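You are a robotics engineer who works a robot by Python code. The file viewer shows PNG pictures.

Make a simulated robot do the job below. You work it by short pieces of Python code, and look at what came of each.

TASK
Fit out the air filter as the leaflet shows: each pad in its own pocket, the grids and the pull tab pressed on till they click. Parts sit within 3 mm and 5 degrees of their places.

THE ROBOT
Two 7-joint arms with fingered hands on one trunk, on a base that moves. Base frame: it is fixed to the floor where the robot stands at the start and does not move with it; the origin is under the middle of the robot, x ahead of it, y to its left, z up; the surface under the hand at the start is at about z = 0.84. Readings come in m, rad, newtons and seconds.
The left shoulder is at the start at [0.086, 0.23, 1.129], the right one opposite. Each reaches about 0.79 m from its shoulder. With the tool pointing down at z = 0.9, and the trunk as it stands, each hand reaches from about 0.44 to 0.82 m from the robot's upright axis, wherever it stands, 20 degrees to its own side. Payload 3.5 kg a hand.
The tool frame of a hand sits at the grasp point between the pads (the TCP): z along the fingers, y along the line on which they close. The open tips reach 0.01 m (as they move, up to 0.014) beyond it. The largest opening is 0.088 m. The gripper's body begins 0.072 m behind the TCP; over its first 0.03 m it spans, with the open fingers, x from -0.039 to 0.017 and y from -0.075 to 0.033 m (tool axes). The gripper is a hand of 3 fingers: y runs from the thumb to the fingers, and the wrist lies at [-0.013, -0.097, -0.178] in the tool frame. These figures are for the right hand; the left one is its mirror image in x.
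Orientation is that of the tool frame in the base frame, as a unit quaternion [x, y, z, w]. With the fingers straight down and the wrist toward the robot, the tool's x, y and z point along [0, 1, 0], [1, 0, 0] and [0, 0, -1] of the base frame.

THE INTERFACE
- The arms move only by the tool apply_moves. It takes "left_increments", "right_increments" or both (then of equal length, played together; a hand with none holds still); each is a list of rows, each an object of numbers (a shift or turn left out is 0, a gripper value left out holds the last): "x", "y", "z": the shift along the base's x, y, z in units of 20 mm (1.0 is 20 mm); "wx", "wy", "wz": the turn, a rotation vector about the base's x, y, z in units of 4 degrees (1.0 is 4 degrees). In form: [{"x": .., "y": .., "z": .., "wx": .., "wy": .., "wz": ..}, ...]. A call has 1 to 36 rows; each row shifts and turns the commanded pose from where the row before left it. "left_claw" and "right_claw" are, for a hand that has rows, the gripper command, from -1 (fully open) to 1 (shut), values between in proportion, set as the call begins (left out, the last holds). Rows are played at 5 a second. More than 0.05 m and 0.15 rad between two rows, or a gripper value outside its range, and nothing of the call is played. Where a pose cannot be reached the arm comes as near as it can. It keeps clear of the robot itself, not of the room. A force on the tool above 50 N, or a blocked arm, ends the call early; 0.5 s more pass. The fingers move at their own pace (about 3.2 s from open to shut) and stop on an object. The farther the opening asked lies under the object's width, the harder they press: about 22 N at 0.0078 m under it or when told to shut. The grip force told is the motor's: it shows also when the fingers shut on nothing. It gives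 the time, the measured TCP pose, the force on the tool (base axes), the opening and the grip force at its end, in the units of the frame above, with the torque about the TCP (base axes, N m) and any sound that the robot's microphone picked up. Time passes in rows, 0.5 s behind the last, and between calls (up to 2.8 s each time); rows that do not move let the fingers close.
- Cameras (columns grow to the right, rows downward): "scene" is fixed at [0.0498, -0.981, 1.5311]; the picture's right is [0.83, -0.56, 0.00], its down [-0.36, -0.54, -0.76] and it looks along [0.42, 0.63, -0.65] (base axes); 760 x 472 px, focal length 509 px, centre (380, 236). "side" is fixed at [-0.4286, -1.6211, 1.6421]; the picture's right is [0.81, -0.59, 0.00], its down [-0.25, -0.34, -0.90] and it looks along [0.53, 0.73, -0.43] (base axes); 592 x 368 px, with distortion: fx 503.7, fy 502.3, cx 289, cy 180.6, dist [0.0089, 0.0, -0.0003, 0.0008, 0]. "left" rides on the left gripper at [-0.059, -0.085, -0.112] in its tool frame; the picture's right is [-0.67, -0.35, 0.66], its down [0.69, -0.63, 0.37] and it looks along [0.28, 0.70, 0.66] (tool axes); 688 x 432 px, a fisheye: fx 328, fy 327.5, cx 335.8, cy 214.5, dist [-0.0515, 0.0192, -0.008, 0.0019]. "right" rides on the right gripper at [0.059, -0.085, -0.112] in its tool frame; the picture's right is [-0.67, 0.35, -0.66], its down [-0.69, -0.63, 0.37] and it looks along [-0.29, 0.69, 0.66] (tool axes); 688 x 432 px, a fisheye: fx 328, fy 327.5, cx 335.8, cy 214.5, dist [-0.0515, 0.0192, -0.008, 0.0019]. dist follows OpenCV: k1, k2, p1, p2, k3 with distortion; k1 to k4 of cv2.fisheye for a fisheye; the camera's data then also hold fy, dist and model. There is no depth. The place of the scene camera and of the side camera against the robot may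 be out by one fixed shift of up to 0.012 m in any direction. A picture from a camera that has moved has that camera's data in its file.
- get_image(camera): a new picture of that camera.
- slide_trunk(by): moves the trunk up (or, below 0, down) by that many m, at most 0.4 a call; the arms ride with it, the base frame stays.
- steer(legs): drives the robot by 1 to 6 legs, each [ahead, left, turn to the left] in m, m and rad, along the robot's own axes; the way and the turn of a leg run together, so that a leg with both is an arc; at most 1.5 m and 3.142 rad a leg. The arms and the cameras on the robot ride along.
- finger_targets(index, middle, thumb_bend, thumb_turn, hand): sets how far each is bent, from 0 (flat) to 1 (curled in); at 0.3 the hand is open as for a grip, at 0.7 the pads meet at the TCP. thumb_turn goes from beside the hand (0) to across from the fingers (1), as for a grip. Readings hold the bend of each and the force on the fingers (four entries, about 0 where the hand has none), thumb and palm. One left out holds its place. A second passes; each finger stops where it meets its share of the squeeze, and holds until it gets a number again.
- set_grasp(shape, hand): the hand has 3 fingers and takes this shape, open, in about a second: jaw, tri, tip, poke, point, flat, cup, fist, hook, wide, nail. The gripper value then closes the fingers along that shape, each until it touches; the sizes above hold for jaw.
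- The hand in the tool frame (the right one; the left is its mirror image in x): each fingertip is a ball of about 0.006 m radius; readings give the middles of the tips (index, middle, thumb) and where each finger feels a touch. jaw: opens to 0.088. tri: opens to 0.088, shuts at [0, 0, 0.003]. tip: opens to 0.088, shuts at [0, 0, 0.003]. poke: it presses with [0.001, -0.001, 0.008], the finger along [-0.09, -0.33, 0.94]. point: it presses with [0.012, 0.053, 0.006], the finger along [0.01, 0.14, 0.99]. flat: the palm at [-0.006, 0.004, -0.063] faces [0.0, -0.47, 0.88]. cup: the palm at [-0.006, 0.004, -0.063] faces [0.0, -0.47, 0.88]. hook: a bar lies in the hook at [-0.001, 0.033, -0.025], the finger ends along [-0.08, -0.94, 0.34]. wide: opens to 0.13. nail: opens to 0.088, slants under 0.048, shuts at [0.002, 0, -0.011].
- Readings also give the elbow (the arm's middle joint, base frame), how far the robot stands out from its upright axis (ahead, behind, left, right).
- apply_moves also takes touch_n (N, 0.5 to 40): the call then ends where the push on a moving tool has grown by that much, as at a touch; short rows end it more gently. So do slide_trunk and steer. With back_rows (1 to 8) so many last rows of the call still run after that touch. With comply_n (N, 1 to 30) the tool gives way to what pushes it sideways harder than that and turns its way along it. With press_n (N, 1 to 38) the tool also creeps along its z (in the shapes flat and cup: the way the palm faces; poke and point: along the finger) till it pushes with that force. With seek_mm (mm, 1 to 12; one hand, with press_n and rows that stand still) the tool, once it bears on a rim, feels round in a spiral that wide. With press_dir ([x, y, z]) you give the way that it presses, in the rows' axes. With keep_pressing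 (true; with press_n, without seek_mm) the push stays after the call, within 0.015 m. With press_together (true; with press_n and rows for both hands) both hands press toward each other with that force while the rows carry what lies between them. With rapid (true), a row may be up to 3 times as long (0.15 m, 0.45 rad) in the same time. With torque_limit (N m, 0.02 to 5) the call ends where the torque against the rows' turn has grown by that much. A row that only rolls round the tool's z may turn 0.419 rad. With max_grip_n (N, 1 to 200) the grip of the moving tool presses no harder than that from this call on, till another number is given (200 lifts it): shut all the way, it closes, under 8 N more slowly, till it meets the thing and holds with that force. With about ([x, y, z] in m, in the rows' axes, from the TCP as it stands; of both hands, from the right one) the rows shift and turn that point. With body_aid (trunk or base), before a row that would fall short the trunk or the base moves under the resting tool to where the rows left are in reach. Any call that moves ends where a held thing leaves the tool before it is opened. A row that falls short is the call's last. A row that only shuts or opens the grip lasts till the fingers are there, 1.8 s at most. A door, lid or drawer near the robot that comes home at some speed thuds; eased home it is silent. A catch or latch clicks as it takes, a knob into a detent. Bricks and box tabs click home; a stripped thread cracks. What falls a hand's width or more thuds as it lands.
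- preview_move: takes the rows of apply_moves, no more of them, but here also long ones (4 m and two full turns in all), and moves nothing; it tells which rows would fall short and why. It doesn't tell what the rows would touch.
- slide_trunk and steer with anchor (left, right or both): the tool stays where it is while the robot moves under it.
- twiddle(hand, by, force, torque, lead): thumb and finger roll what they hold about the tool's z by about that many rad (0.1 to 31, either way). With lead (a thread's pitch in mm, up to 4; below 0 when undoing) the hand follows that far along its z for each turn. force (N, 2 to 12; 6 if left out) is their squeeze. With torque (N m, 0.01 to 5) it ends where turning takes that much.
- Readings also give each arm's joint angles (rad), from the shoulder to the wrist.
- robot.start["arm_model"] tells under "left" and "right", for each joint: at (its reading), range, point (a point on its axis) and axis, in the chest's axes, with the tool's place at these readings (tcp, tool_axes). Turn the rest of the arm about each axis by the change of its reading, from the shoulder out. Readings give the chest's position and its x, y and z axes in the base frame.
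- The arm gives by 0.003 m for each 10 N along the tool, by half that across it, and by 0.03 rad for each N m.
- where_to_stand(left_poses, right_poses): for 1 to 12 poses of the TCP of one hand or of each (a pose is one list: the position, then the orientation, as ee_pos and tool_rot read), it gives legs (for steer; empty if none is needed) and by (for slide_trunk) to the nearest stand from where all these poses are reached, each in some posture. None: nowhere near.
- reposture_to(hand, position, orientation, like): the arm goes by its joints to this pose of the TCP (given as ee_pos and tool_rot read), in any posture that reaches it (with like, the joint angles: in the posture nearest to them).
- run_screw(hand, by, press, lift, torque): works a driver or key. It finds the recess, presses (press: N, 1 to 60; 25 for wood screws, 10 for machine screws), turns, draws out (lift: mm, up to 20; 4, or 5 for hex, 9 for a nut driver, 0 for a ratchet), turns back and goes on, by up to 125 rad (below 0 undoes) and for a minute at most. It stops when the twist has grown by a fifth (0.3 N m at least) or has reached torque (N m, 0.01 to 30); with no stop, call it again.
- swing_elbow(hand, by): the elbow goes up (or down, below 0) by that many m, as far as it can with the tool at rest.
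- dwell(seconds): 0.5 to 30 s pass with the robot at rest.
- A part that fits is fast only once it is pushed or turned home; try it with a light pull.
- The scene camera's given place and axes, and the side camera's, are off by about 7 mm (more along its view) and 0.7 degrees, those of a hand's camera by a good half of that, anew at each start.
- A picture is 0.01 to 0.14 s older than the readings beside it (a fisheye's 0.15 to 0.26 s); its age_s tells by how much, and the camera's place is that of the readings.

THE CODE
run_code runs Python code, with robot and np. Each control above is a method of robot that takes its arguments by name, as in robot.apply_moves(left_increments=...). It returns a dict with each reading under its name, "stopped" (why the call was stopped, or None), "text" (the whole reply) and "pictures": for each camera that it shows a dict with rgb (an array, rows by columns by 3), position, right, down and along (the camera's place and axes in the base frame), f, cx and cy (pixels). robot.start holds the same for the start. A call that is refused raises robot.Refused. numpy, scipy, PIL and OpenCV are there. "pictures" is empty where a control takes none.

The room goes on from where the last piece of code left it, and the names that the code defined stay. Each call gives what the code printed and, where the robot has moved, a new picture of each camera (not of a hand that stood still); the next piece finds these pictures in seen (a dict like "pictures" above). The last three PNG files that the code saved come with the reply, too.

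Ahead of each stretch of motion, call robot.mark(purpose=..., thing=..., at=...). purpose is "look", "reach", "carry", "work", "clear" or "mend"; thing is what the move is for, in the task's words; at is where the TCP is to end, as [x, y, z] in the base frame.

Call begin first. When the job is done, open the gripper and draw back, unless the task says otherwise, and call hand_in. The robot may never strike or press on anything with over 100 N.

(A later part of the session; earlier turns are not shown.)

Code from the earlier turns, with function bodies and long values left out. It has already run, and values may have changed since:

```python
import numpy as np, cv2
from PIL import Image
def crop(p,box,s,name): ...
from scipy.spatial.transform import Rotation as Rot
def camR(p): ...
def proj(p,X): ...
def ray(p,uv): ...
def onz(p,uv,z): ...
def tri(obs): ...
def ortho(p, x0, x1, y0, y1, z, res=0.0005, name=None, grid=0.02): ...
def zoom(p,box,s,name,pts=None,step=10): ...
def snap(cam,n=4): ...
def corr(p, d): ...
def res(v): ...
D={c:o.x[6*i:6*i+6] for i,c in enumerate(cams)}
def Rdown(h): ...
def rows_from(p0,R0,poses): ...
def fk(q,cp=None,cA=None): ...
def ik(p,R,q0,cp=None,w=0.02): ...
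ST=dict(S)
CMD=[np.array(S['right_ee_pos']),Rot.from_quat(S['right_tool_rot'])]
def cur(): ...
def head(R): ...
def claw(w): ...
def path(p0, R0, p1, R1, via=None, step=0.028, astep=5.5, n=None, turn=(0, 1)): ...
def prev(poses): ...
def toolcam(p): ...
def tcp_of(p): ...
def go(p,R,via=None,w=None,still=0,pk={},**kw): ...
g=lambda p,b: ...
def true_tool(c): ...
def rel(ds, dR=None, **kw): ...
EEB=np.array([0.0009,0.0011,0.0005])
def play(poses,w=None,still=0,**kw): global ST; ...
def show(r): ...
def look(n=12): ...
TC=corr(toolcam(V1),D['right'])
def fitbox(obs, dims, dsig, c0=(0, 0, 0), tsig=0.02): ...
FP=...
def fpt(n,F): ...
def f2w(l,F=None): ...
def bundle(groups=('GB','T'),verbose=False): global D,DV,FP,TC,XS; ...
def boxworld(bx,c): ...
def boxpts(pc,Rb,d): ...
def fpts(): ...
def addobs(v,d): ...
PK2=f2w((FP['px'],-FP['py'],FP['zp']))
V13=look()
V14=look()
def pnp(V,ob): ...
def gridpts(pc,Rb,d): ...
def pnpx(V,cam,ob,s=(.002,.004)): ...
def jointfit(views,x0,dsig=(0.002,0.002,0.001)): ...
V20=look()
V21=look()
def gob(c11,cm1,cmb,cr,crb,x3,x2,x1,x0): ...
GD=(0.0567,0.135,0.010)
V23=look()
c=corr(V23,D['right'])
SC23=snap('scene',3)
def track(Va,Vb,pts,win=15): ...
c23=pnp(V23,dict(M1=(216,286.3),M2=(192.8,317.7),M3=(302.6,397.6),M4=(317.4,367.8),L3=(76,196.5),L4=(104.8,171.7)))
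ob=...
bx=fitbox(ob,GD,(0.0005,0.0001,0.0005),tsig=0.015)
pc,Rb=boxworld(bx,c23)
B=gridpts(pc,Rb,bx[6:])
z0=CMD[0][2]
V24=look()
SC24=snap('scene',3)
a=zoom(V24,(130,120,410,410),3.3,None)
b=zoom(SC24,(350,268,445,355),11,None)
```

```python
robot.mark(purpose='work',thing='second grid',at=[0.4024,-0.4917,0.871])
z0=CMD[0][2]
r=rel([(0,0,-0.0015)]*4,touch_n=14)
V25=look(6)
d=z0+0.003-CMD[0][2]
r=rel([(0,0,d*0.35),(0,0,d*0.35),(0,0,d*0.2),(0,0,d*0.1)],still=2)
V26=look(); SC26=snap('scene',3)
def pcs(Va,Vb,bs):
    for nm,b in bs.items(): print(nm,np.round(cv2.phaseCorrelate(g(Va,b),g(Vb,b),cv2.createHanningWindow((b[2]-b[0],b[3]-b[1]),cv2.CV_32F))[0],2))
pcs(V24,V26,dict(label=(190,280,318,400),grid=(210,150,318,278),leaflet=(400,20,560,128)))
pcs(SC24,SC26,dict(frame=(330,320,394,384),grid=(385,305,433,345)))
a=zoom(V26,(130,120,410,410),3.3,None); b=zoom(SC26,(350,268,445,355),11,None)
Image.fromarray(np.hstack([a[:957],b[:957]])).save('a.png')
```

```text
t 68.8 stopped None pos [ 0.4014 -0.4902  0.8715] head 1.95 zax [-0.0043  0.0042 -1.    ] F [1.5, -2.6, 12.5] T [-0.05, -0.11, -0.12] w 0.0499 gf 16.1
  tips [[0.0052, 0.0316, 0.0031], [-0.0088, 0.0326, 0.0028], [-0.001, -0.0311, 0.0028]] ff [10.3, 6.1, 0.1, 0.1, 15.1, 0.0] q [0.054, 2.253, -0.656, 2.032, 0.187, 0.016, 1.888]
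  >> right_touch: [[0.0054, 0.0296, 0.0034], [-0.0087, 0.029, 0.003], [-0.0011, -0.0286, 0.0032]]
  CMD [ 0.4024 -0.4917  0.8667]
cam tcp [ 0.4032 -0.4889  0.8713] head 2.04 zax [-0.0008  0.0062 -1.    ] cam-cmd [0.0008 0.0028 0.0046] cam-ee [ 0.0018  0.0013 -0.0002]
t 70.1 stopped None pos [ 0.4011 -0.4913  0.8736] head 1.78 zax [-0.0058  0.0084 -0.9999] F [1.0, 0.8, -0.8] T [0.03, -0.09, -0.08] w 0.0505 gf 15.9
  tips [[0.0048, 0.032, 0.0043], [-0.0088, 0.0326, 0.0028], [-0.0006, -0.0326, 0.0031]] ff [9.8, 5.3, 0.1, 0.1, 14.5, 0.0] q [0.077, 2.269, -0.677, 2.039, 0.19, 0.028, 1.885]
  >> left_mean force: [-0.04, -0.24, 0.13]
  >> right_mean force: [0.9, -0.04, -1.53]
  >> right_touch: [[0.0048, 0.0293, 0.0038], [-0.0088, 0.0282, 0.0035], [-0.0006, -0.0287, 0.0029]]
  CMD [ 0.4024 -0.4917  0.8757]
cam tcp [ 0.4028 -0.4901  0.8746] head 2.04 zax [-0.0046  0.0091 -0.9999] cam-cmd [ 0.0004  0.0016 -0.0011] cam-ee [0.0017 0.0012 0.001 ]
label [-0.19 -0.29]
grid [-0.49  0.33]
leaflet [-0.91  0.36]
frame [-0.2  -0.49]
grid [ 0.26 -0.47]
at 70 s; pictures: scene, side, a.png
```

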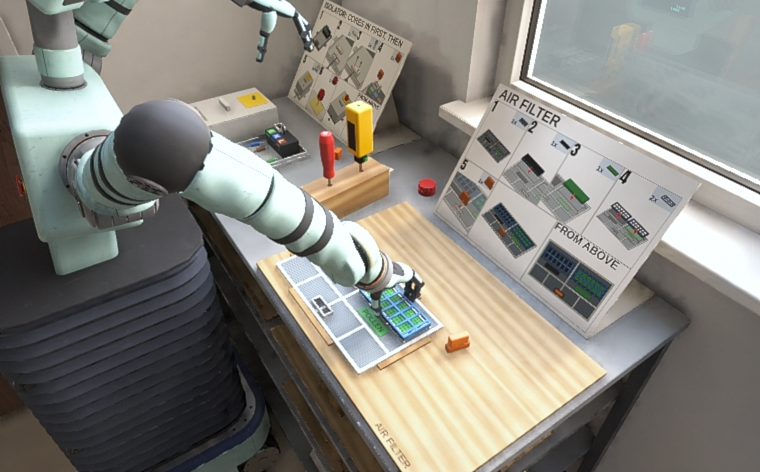

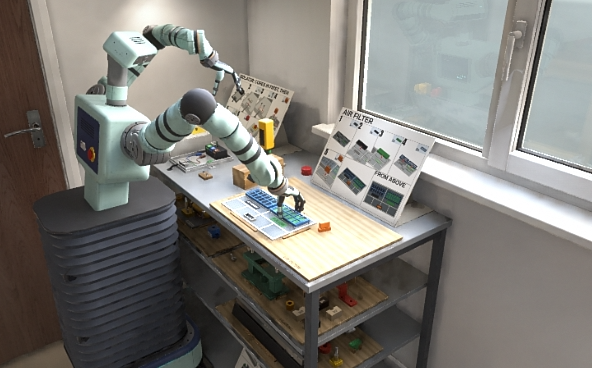

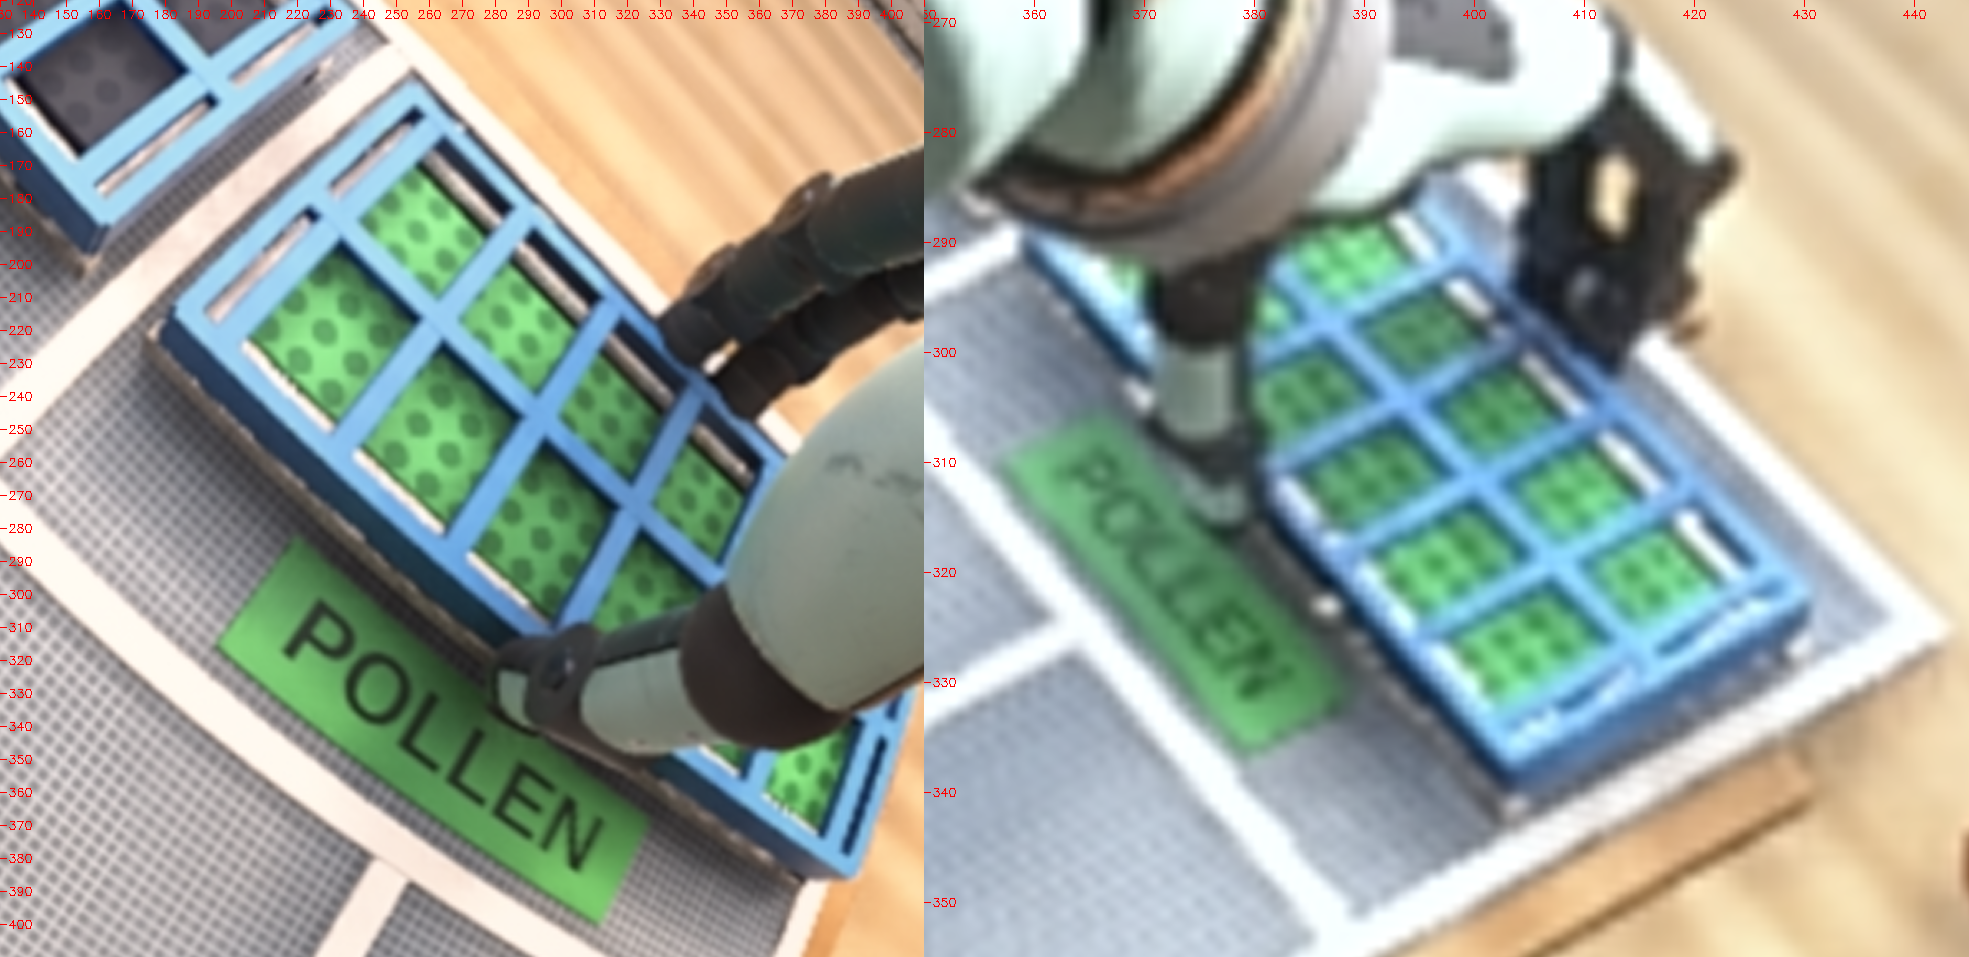

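```python
r=rel([(0,0,-0.0012),(0,0,-0.001)])
robot.mark(purpose='clear',thing='second grid',at=[0.4024,-0.493,0.892])
r=rel([(0,0,0),(0,0,0),(0,0,0.001),(0,0,0.007),(0,-0.001,0.010)],w=0.070)
V27=look(); SC27=snap('scene',3)
c21=corr(V21,D['right']); c13=corr(V13,D['right']); c14=corr(V14,D['right']); c20=corr(V20,D['right'])
print(tri([(c21,(170.5,149.5)),(DV['scene'],(447.5,352.7)),(DV['v10'],(409.5,361.3))]))
print(tri([(c21,(160,131.5)),(DV['v10'],(402.3,352)),(c14,(122.8,391))]))
for uv in [(170.5,149.5),(160,131.5),(228.5,127.7)]: print(onz(c21,uv,0.8545))
print(tri([(c21,(220,92)),(DV['scene'],(458,335)),(DV['v10'],(448,332)),(c14,(188,377)),(c13,(172,367))]))
ims=[ortho(c,0.41,0.48,-0.645,-0.58,0.880,0.00016,None,0.01) for c in (c21,c14,corr(SC27,D['scene']))]
Image.fromarray(np.hstack(ims)).save('a.png')
zoom(V27,(0,260,140,420),7,'b.png',pts=proj(corr(V27,D['right']),fpts()))
```

```text
t 70.7 stopped None pos [ 0.4005 -0.4906  0.8725] head 1.78 zax [-0.0058  0.0084 -0.9999] F [0.1, -0.2, -1.4] T [0.01, -0.09, -0.07] w 0.0505 gf 15.9
  tips [[0.0048, 0.032, 0.0043], [-0.0088, 0.0326, 0.0028], [-0.0006, -0.0326, 0.0031]] ff [9.6, 5.3, 0.0, 0.0, 14.6, 0.0] q [0.072, 2.265, -0.672, 2.039, 0.19, 0.024, 1.885]
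  >> right_touch: [[0.0048, 0.0286, 0.0045], [-0.0085, 0.0289, 0.0027], [-0.0001, -0.0278, 0.0023]]
  CMD [ 0.4024 -0.4917  0.8735]
t 73.2 stopped None pos [ 0.4004 -0.4908  0.8911] head 2.11 zax [-0.0086  0.0083 -0.9999] F [0.0, 0.7, -0.2] T [0.0, 0.03, -0.01] w 0.0705 gf 0.0
  tips [[0.0055, 0.0411, 0.0029], [-0.0094, 0.0414, 0.0027], [-0.001, -0.0416, 0.0029]] ff [0.0, 0.0, 0.0, 0.0, 0.0, 0.2] q [0.113, 2.321, -0.705, 2.046, 0.199, 0.075, 1.881]
  CMD [ 0.4024 -0.4927  0.8915]
cam tcp [ 0.402  -0.4918  0.8911] head 2.15 zax [-0.0081  0.0072 -0.9999] cam-cmd [-0.0004  0.0009 -0.0004] cam-ee [ 0.0016 -0.001  -0.    ]
(array([ 0.4263, -0.6103,  0.8535]), [array([-1.2,  1. ]), array([ 0.2, -0.1]), array([ 0.4, -0.3])])
(array([ 0.4294, -0.5998,  0.8531]), [array([-0.2,  1.2]), array([ 0.6, -0.7]), array([-1.1, -0.1])])
[ 0.4264 -0.6106  0.8545]
[ 0.4289 -0.5998  0.8545]
[ 0.4632 -0.6201  0.8545]
(array([ 0.4463, -0.6096,  0.8836]), [array([-0.4, -0.2]), array([ 0.8, -0.1]), array([0.2, 0.7]), array([-1.6,  2.6]), array([-1.5, -2.6])])
at 73 s; pictures: scene, right, side, a.png, b.png
```

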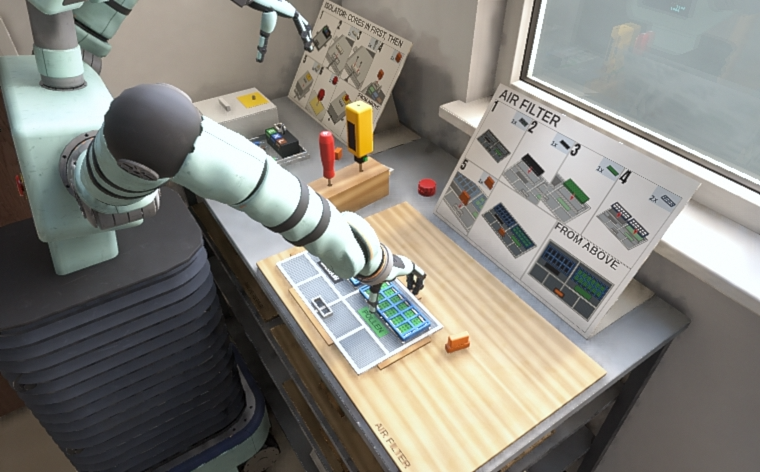

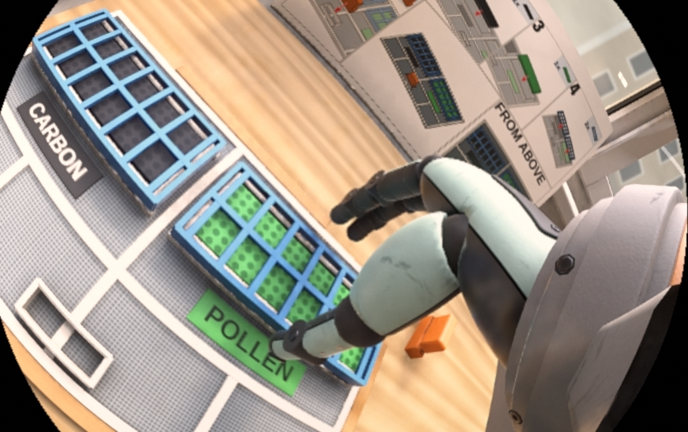

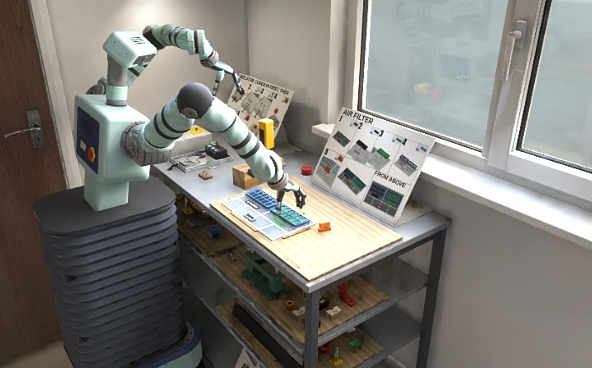

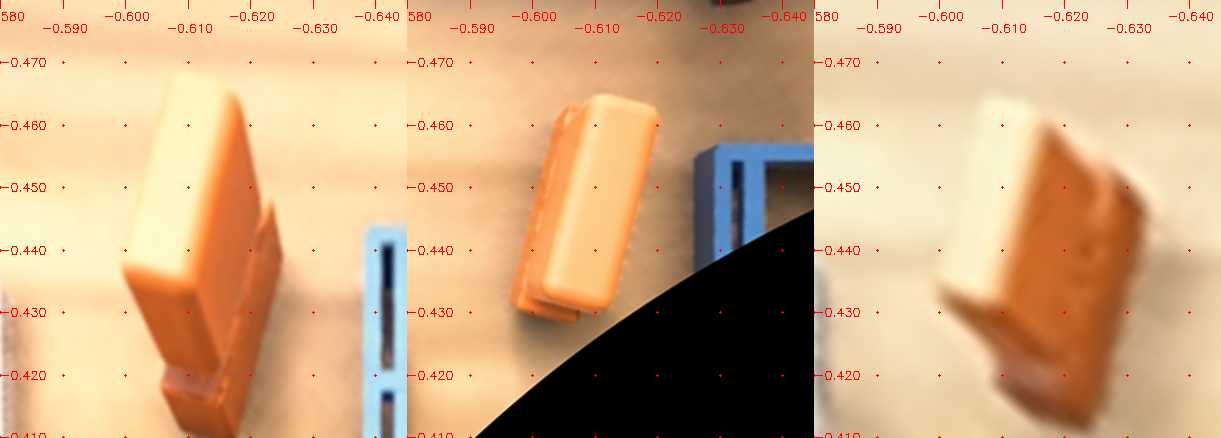

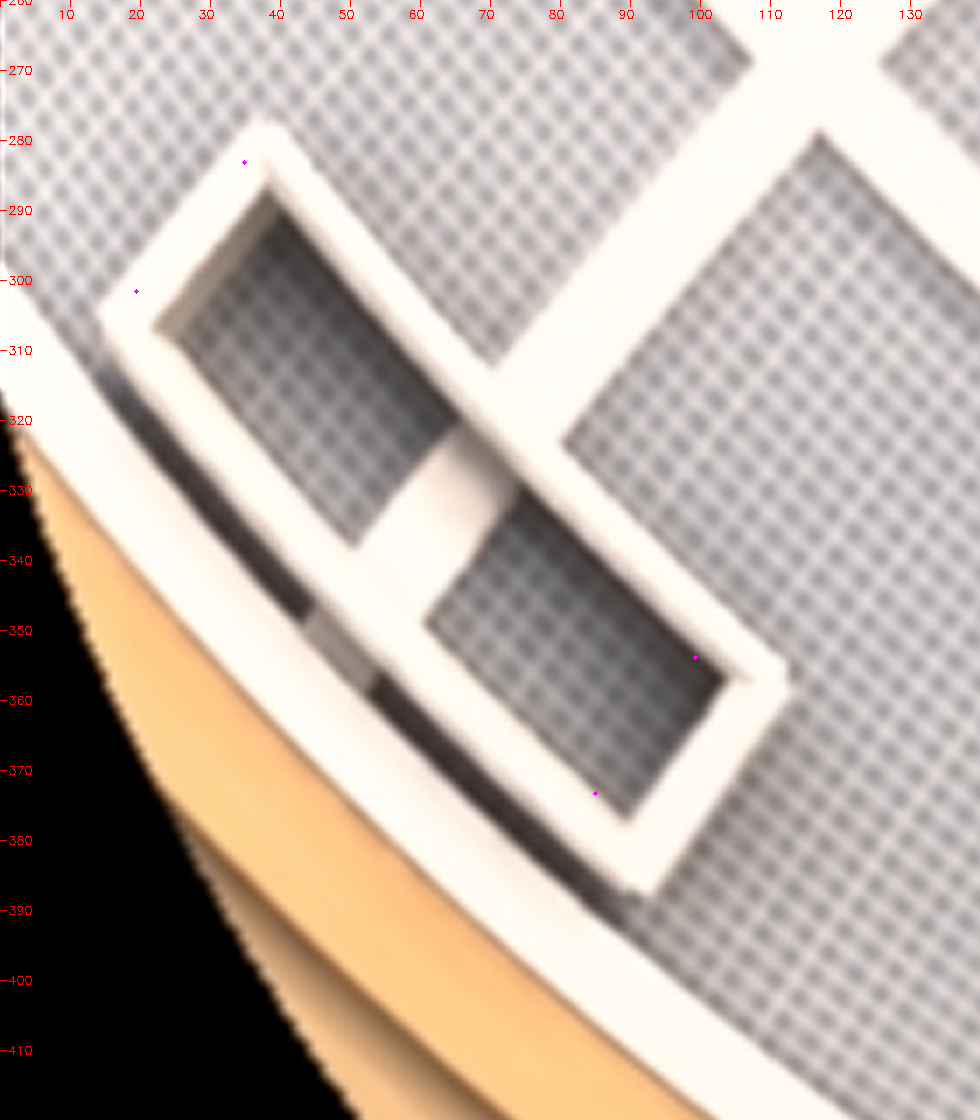

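```python
t1=np.array([0.4465,-0.6085,0.898]); t2=np.array([0.4465,-0.6085,0.878]); H=76.3
ps1=path(CMD[0],CMD[1],t1,Rdown(H),via=[CMD[0]+[0.005,-0.02,0.03],t1+[0,0,0.035]],step=0.02,turn=(0,0.95))
prev(ps1); print(len(ps1))
SK=f2w((FP['sx'],0,FP['zs'])); print(SK)
t3=np.array([0.304,-0.417,0.896])
ps2=path(t2,Rdown(H),t3,Rdown(0.8),via=[t2+[0,0,0.07],t3+[0,0,0.045]],n=12,turn=(0.08,0.95))
prev(ps1+[(t2,Rdown(H))]+ps2+[(t3-[0,0,0.016],Rdown(0.8))])
```

```text
every row is in reach
right fingertips at the last pose, as now bent (base frame): [[0.45, -0.567, 0.894], [0.464, -0.57, 0.894], [0.435, -0.649, 0.894]]
19
[ 0.3021 -0.417   0.8651]
right hand would fall short: row 31, 32, 33 (row 31: joint 4 at its end (1 is at the shoulder); short by 0.005 m and 0.017 rad; another posture of the arm reaches the last pose; with body_aid the robot looks for a place from which the rows are in reach)
right fingertips at the last pose, as now bent (base frame): [[0.343, -0.411, 0.876], [0.344, -0.425, 0.876], [0.261, -0.417, 0.876]]
at 73 s; pictures: scene, side
```

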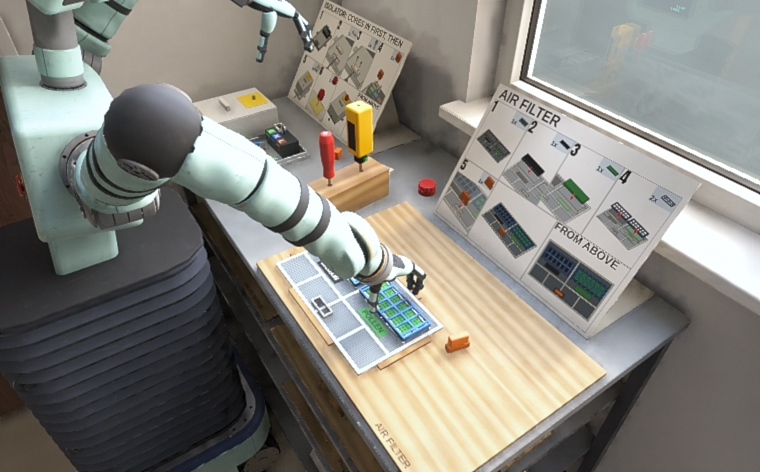

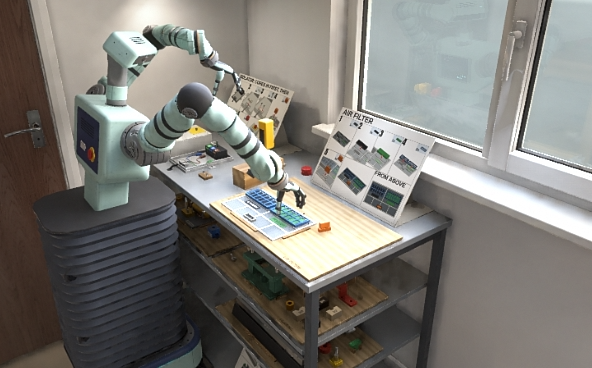

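```python
print(robot.where_to_stand(right_poses=[list(map(float,t3))+list(map(float,Rdown(0.8).as_quat())),list(map(float,t3-[0,0,0.016]))+list(map(float,Rdown(0.8).as_quat()))])['text'])
robot.mark(purpose='reach',thing='pull tab',at=[0.4465,-0.6085,0.878])
play(ps1,w=0.034,still=1)
print(ST['chest position'],ST['right_elbow'])
V28=look(); c28=corr(V28,D['right'])
def tabpts(pc,Rb): return np.array([pc+Rb.apply([a*0.0055,b*l,z]) for a in (1,-1) for b in (1,-1) for l,z in ((0.019,0),(0.019,0.01),(0.017,0.029))])
TP=tabpts(np.array([0.4461,-0.610,0.8545]),Rot.from_euler('z',75.5,degrees=True))
zoom(V28,(180,160,420,380),5,'a.png',pts=proj(c28,np.r_[TP,fpts()]))
```

```text
legs: []
by: 0.0
t 78.1 stopped None pos [ 0.4444 -0.6082  0.8975] head 76.11 zax [ 0.0062  0.0013 -1.    ] F [0.8, -0.4, -0.8] T [0.01, -0.02, 0.0] w 0.0337 gf 0.1
  tips [[0.0046, 0.0231, 0.0029], [-0.0091, 0.0227, 0.0028], [-0.0007, -0.0234, 0.0023]] ff [0.1, 0.0, 0.0, 0.0, 0.0, 0.0] q [0.963, 1.429, -0.766, 0.574, -1.723, 2.192, 0.442]
  CMD [ 0.4465 -0.6085  0.898 ]
[0.0326, -0.0019, 1.1044] [0.2188, -0.5087, 1.0957]
cam tcp [ 0.4455 -0.6062  0.8976] head 76.39 zax [ 0.0027  0.0006 -1.    ] cam-cmd [-0.001   0.0023 -0.0004] cam-ee [0.0011 0.002  0.0001]
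at 78 s; pictures: scene, right, side, a.png
```

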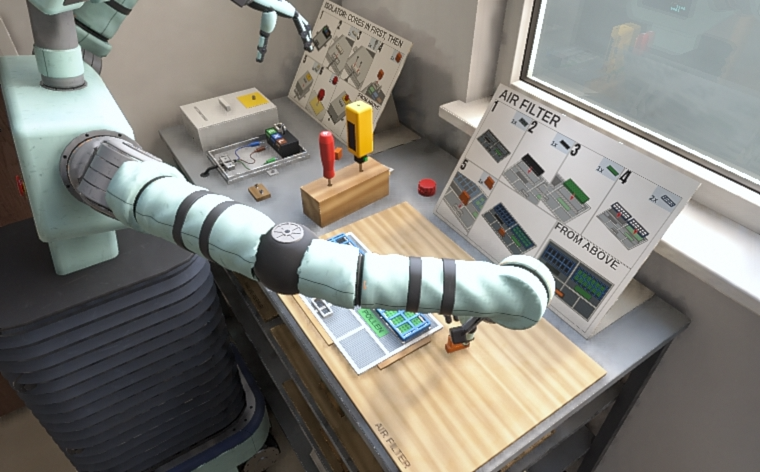

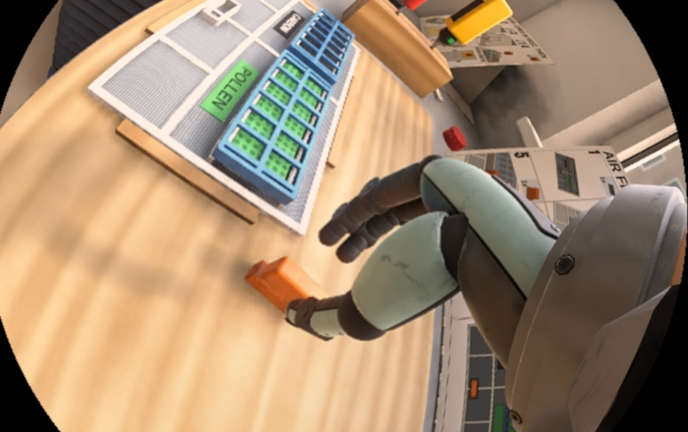

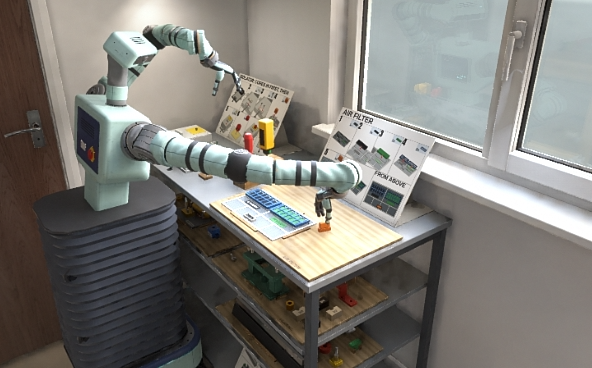

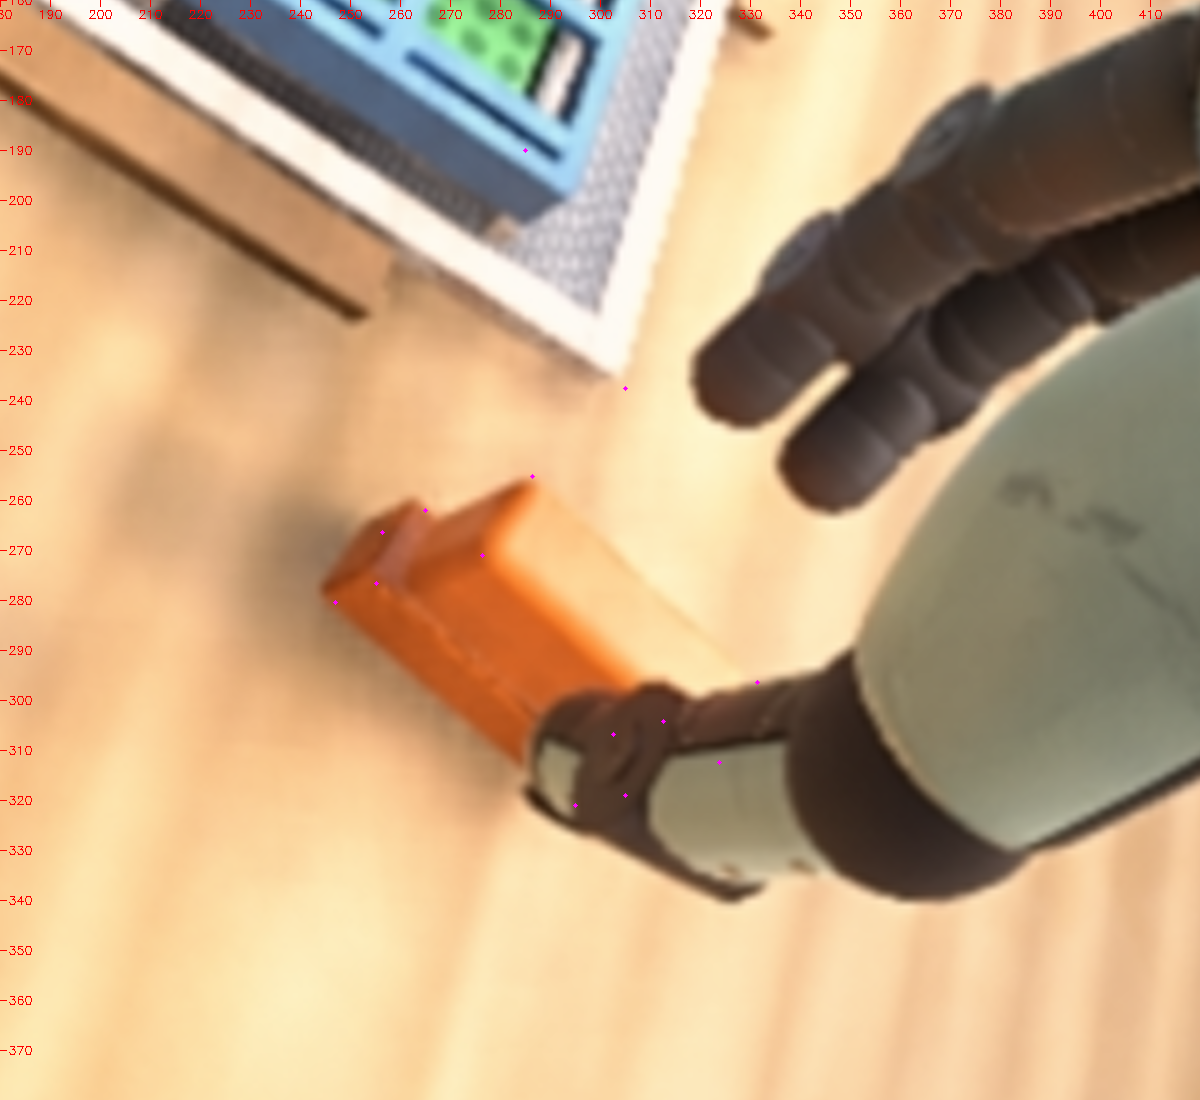

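```python
r=rel([(-0.0006,-0.0006,-0.004),(-0.0005,-0.0005,-0.006),(0,0,-0.006),(0,0,-0.005),(0,0,-0.0025)],w=0.021,still=1,touch_n=2.5)
V29=look(); c29=corr(V29,D['right']); SC29=snap('scene',3)
tipsT=np.array(ST['right_fingertips'])
a=zoom(V29,(220,190,380,340),6,None,pts=np.r_[proj(c29,np.r_[TP,fpts()]),proj(TC,tipsT)]); b=zoom(SC29,(430,305,490,365),15,None)
Image.fromarray(np.hstack([a,b])).save('a.png')
```

```text
t 79.7 stopped None pos [ 0.4447 -0.61    0.8726] head 76.22 zax [ 0.0044  0.0035 -1.    ] F [-0.1, -0.1, 0.3] T [0.0, 0.01, 0.0] w 0.0226 gf 0.0
  tips [[0.005, 0.0167, 0.0031], [-0.0083, 0.0168, 0.0031], [-0.0001, -0.0164, 0.0023]] ff [0.0, 0.0, 0.0, 0.0, 0.1, 0.0] q [0.948, 1.386, -0.771, 0.524, -1.714, 2.166, 0.414]
  CMD [ 0.4454 -0.6096  0.8745]
cam tcp [ 0.4458 -0.6083  0.8736] head 76.34 zax [ 0.0022  0.004  -1.    ] cam-cmd [ 0.0004  0.0013 -0.0009] cam-ee [0.0011 0.0017 0.001 ]
at 80 s; pictures: scene, right, side, a.png
```

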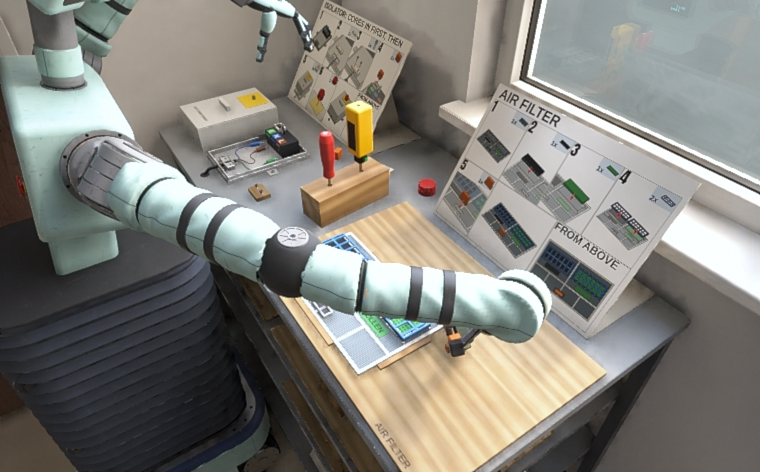

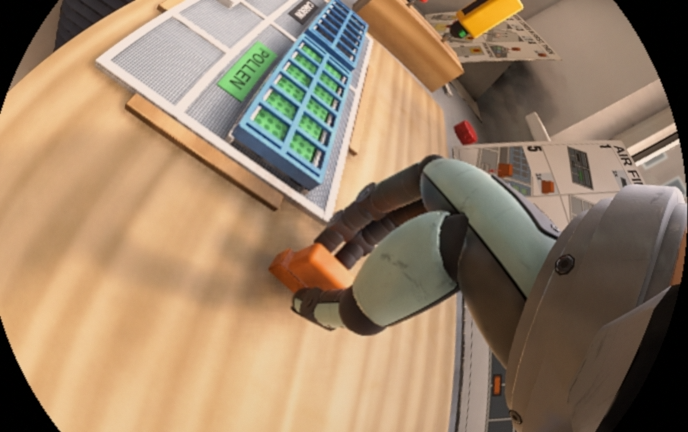

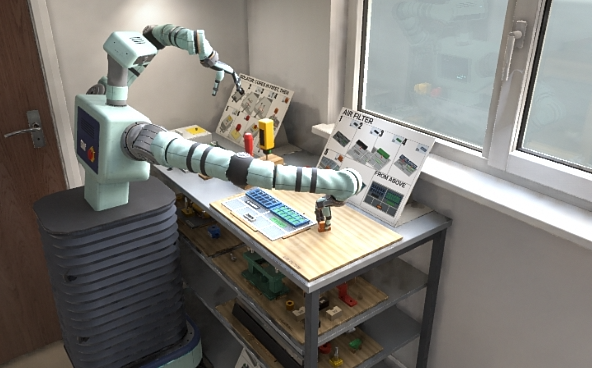

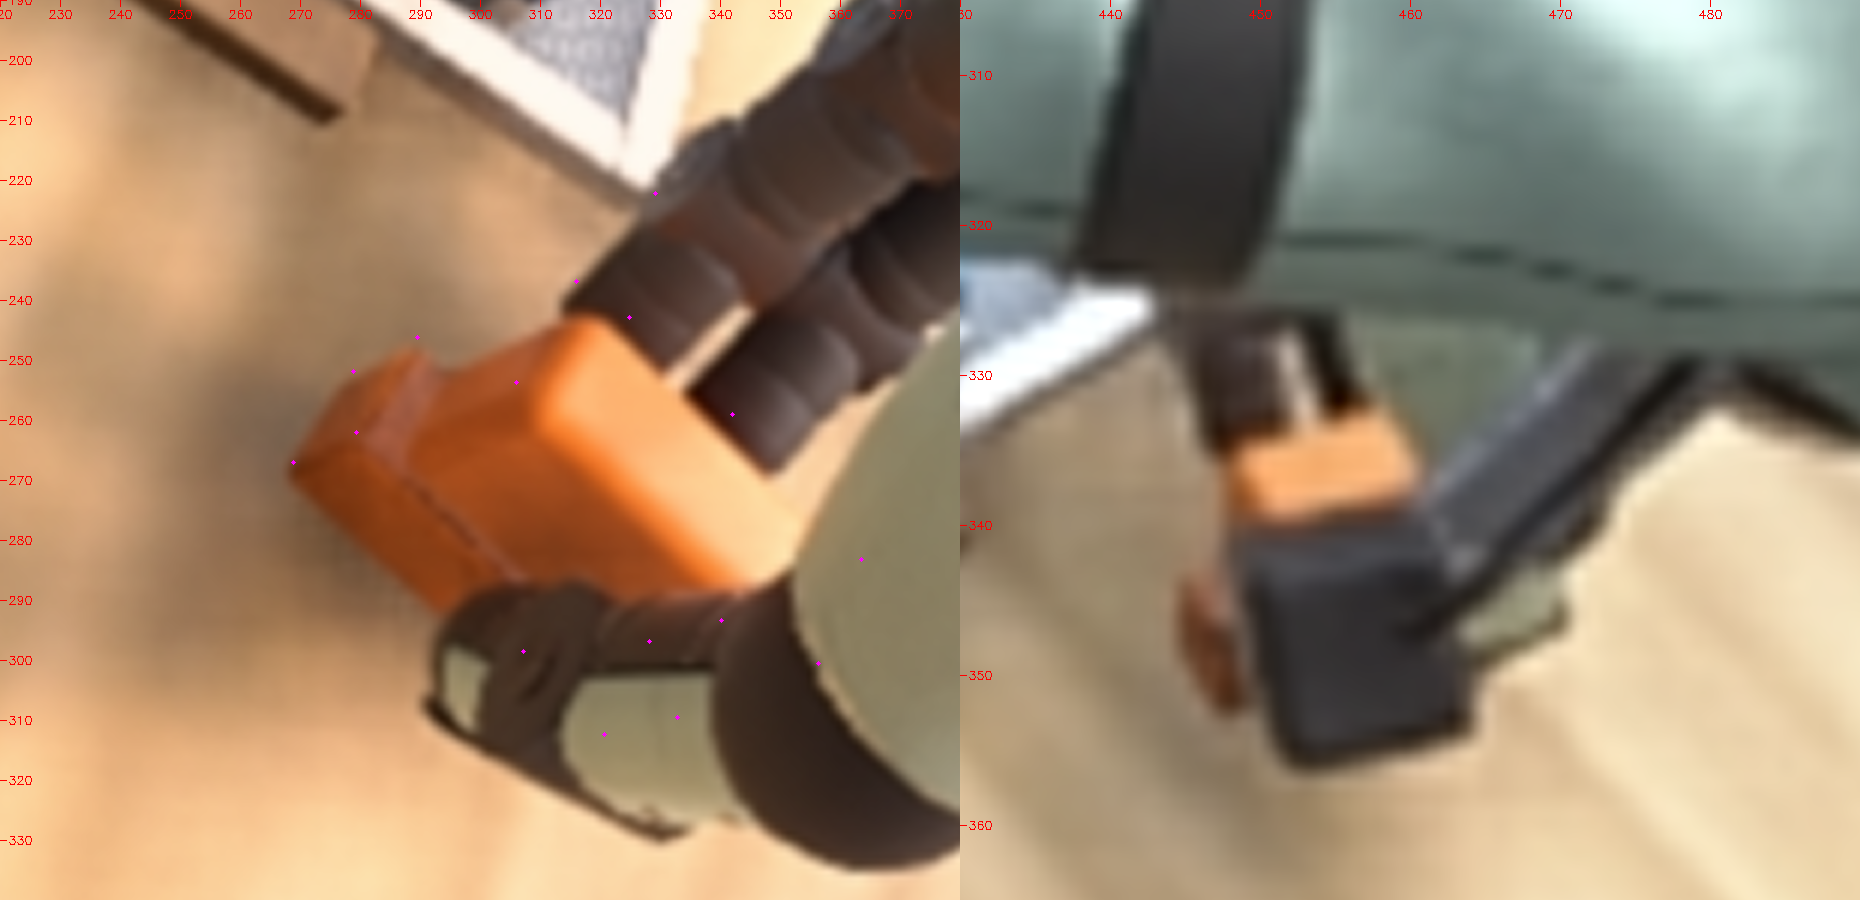

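```python
r=rel([(-0.0004,-0.0017,0)])
r=rel([(0,0,0)],w=0.0,max_grip_n=6)
V30a=look()
r=rel([(0,0,0)],w=0.0,max_grip_n=14)
V30=look(); c30=corr(V30,D['right']); SC30=snap('scene',3); SD30=snap('side',3)
a=zoom(V30a,(240,210,380,340),6,None,pts=proj(corr(V30a,D['right']),np.r_[TP,fpts()])); b=zoom(V30,(240,210,380,340),6,None,pts=proj(c30,np.r_[TP,fpts()]))
Image.fromarray(np.hstack([a,b])).save('a.png')
```

```text
t 80.1 stopped None pos [ 0.4435 -0.6103  0.8736] head 76.11 zax [ 0.0045  0.0035 -1.    ] F [0.5, 0.5, 0.5] T [0.02, 0.0, -0.02] w 0.0226 gf 0.0
  tips [[0.005, 0.0167, 0.0031], [-0.0083, 0.0168, 0.0031], [-0.0001, -0.0164, 0.0023]] ff [0.1, 0.1, 0.1, 0.0, 0.1, 0.1] q [0.967, 1.375, -0.789, 0.487, -1.73, 2.185, 0.384]
  CMD [ 0.445  -0.6113  0.8745]
t 81.5 stopped None pos [ 0.4437 -0.6103  0.8737] head 76.11 zax [ 0.0045  0.0035 -1.    ] F [0.5, -0.2, 0.4] T [0.01, -0.03, -0.01] w 0.0096 gf 6.1
  tips [[0.005, 0.0091, 0.0025], [-0.0088, 0.0101, 0.0029], [0.0005, -0.0113, 0.0027]] ff [3.5, 1.5, 0.0, 0.0, 5.1, 0.0] q [0.967, 1.375, -0.789, 0.489, -1.73, 2.183, 0.386]
  >> left_mean force: [0.04, 0.16, 0.04]
  >> right_mean force: [-0.13, 0.1, -0.03]
  >> right_touch: [[0.0055, 0.0051, 0.0029], [-0.0087, 0.0055, 0.0028], [-0.0009, -0.0073, 0.0017]]
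  CMD [ 0.445  -0.6113  0.8745]
cam tcp [ 0.445  -0.6095  0.8724] head 76.34 zax [ 0.0034  0.0052 -1.    ] cam-cmd [-0.      0.0018 -0.0021] cam-ee [ 0.0013  0.0008 -0.0013]
t 82.2 stopped None pos [ 0.4435 -0.6103  0.8738] head 76.11 zax [ 0.0045  0.0035 -1.    ] F [0.3, 0.0, 0.6] T [0.0, 0.03, 0.0] w 0.007 gf 14.3
  tips [[0.0042, 0.0088, 0.0038], [-0.0088, 0.0101, 0.0029], [-0.0001, -0.0096, 0.0016]] ff [8.1, 3.7, 0.1, 0.0, 11.9, 0.1] q [0.967, 1.375, -0.789, 0.489, -1.73, 2.183, 0.386]
  >> left_mean force: [-0.06, -0.13, 0.35]
  >> right_mean force: [0.13, -0.08, -0.05]
  >> right_touch: [[0.0036, 0.0057, 0.0027], [-0.0093, 0.0057, 0.0028], [-0.0004, -0.0055, 0.0017]]
  CMD [ 0.445  -0.6113  0.8745]
cam tcp [ 0.4449 -0.6095  0.8726] head 76.34 zax [ 0.0034  0.0051 -1.    ] cam-cmd [-0.0001  0.0018 -0.0019] cam-ee [ 0.0014  0.0008 -0.0012]
at 82 s; pictures: scene, right, side, a.png
```

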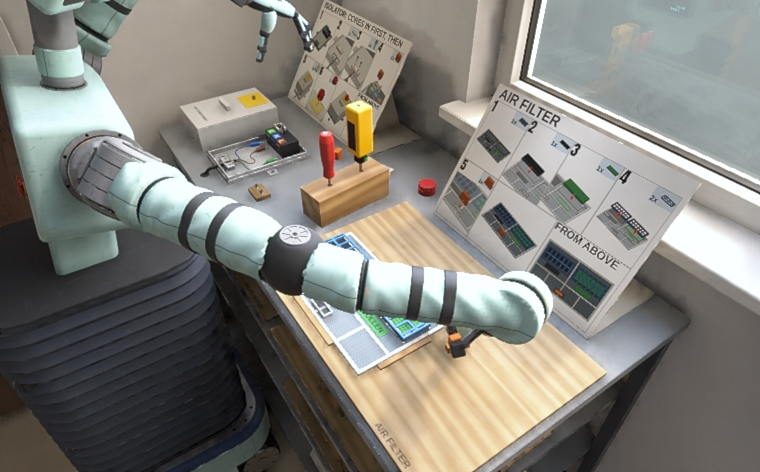

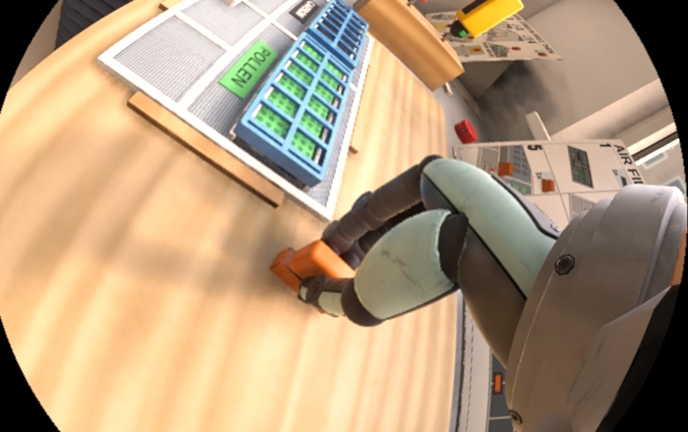

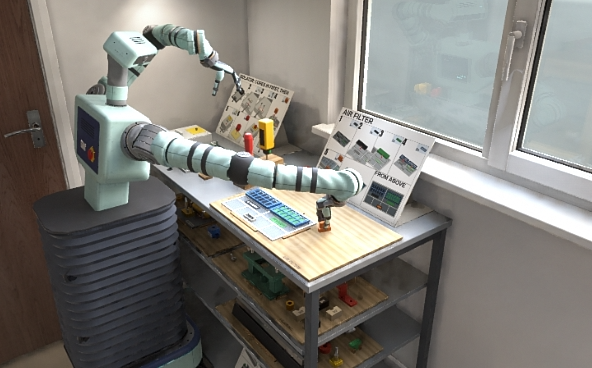

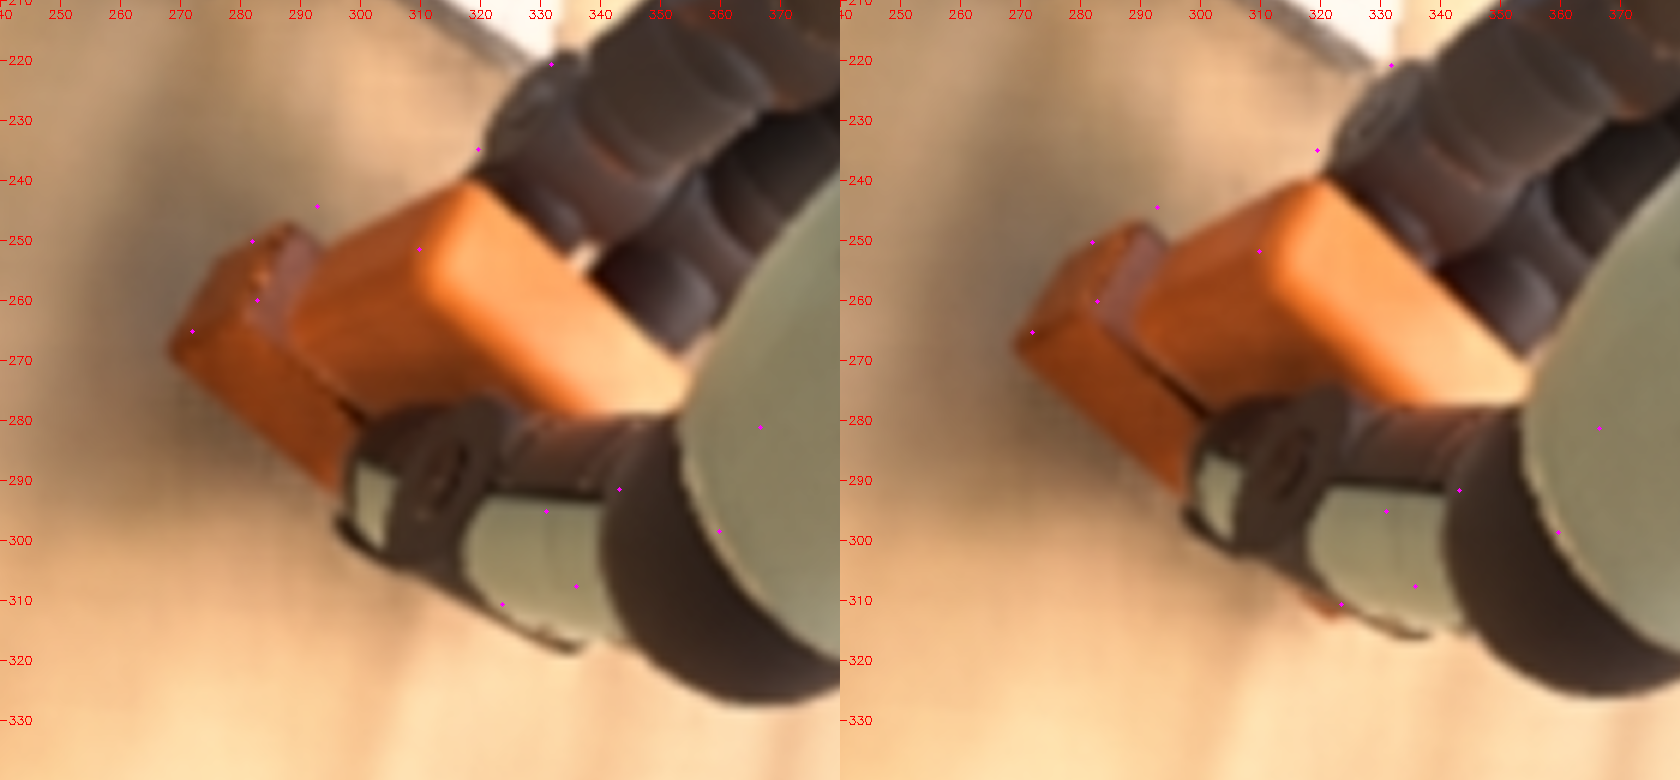

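```python
robot.mark(purpose='carry',thing='pull tab',at=[0.304,-0.417,0.879])
pb=cur()[0]
r=robot.slide_trunk(by=0.07); ST=r; show(r)
print(r['chest position'],r['chest axes'],r['left_ee_pos'],r['robot x, y, heading'])
CMD[0]=cur()[0]+EEB; CMD[1]=cur()[1]
V31=look(); SC31=snap('scene',3); SD31=snap('side',3)
a=zoom(V31,(250,220,370,330),8,None); uv=proj(DV['scene'],CMD[0]).astype(int); b=zoom(SC31,(uv[0]-25,uv[1]-25,uv[0]+25,uv[1]+30),16,None)
Image.fromarray(np.hstack([a,b])).save('a.png')
a=zoom(V29,(250,220,370,330),8,None); b=zoom(V21,(145,60,260,170),8,None)
Image.fromarray(np.hstack([a,b])).save('b.png')
```

```text
t 83.1 stopped None pos [ 0.4449 -0.6099  0.8949] head 76.11 zax [ 0.0005  0.004  -1.    ] F [0.7, -0.2, -0.4] T [0.01, 0.01, -0.02] w 0.0075 gf 14.5
  tips [[0.0061, 0.0091, 0.0041], [-0.0088, 0.0101, 0.0029], [-0.0001, -0.0096, 0.0016]] ff [8.5, 4.3, 0.0, 0.0, 12.8, 0.1] q [1.082, 1.264, -0.853, 0.251, -1.878, 2.29, 0.223]
  >> right_touch: [[0.0057, 0.0056, 0.0026], [-0.0087, 0.0061, 0.0026], [0.0003, -0.0055, 0.0019]]
  >> right hand out of reach, approached as far as the arm can: row 1
[0.0237, -0.0016, 1.1276] [[0.9861, 0.0003, -0.1663], [0.0, 1.0, 0.0022], [0.1663, -0.0022, 0.9861]] [0.433, -0.0859, 1.1954] [0.0019, -0.0032, -0.003]
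cam tcp [ 0.4467 -0.6106  0.8945] head 76.35 zax [ 0.0023  0.0058 -1.    ] cam-cmd [ 0.0009 -0.0018 -0.0009] cam-ee [ 0.0018 -0.0007 -0.0004]
at 83 s; pictures: scene, right, left, side, a.png, b.png
```

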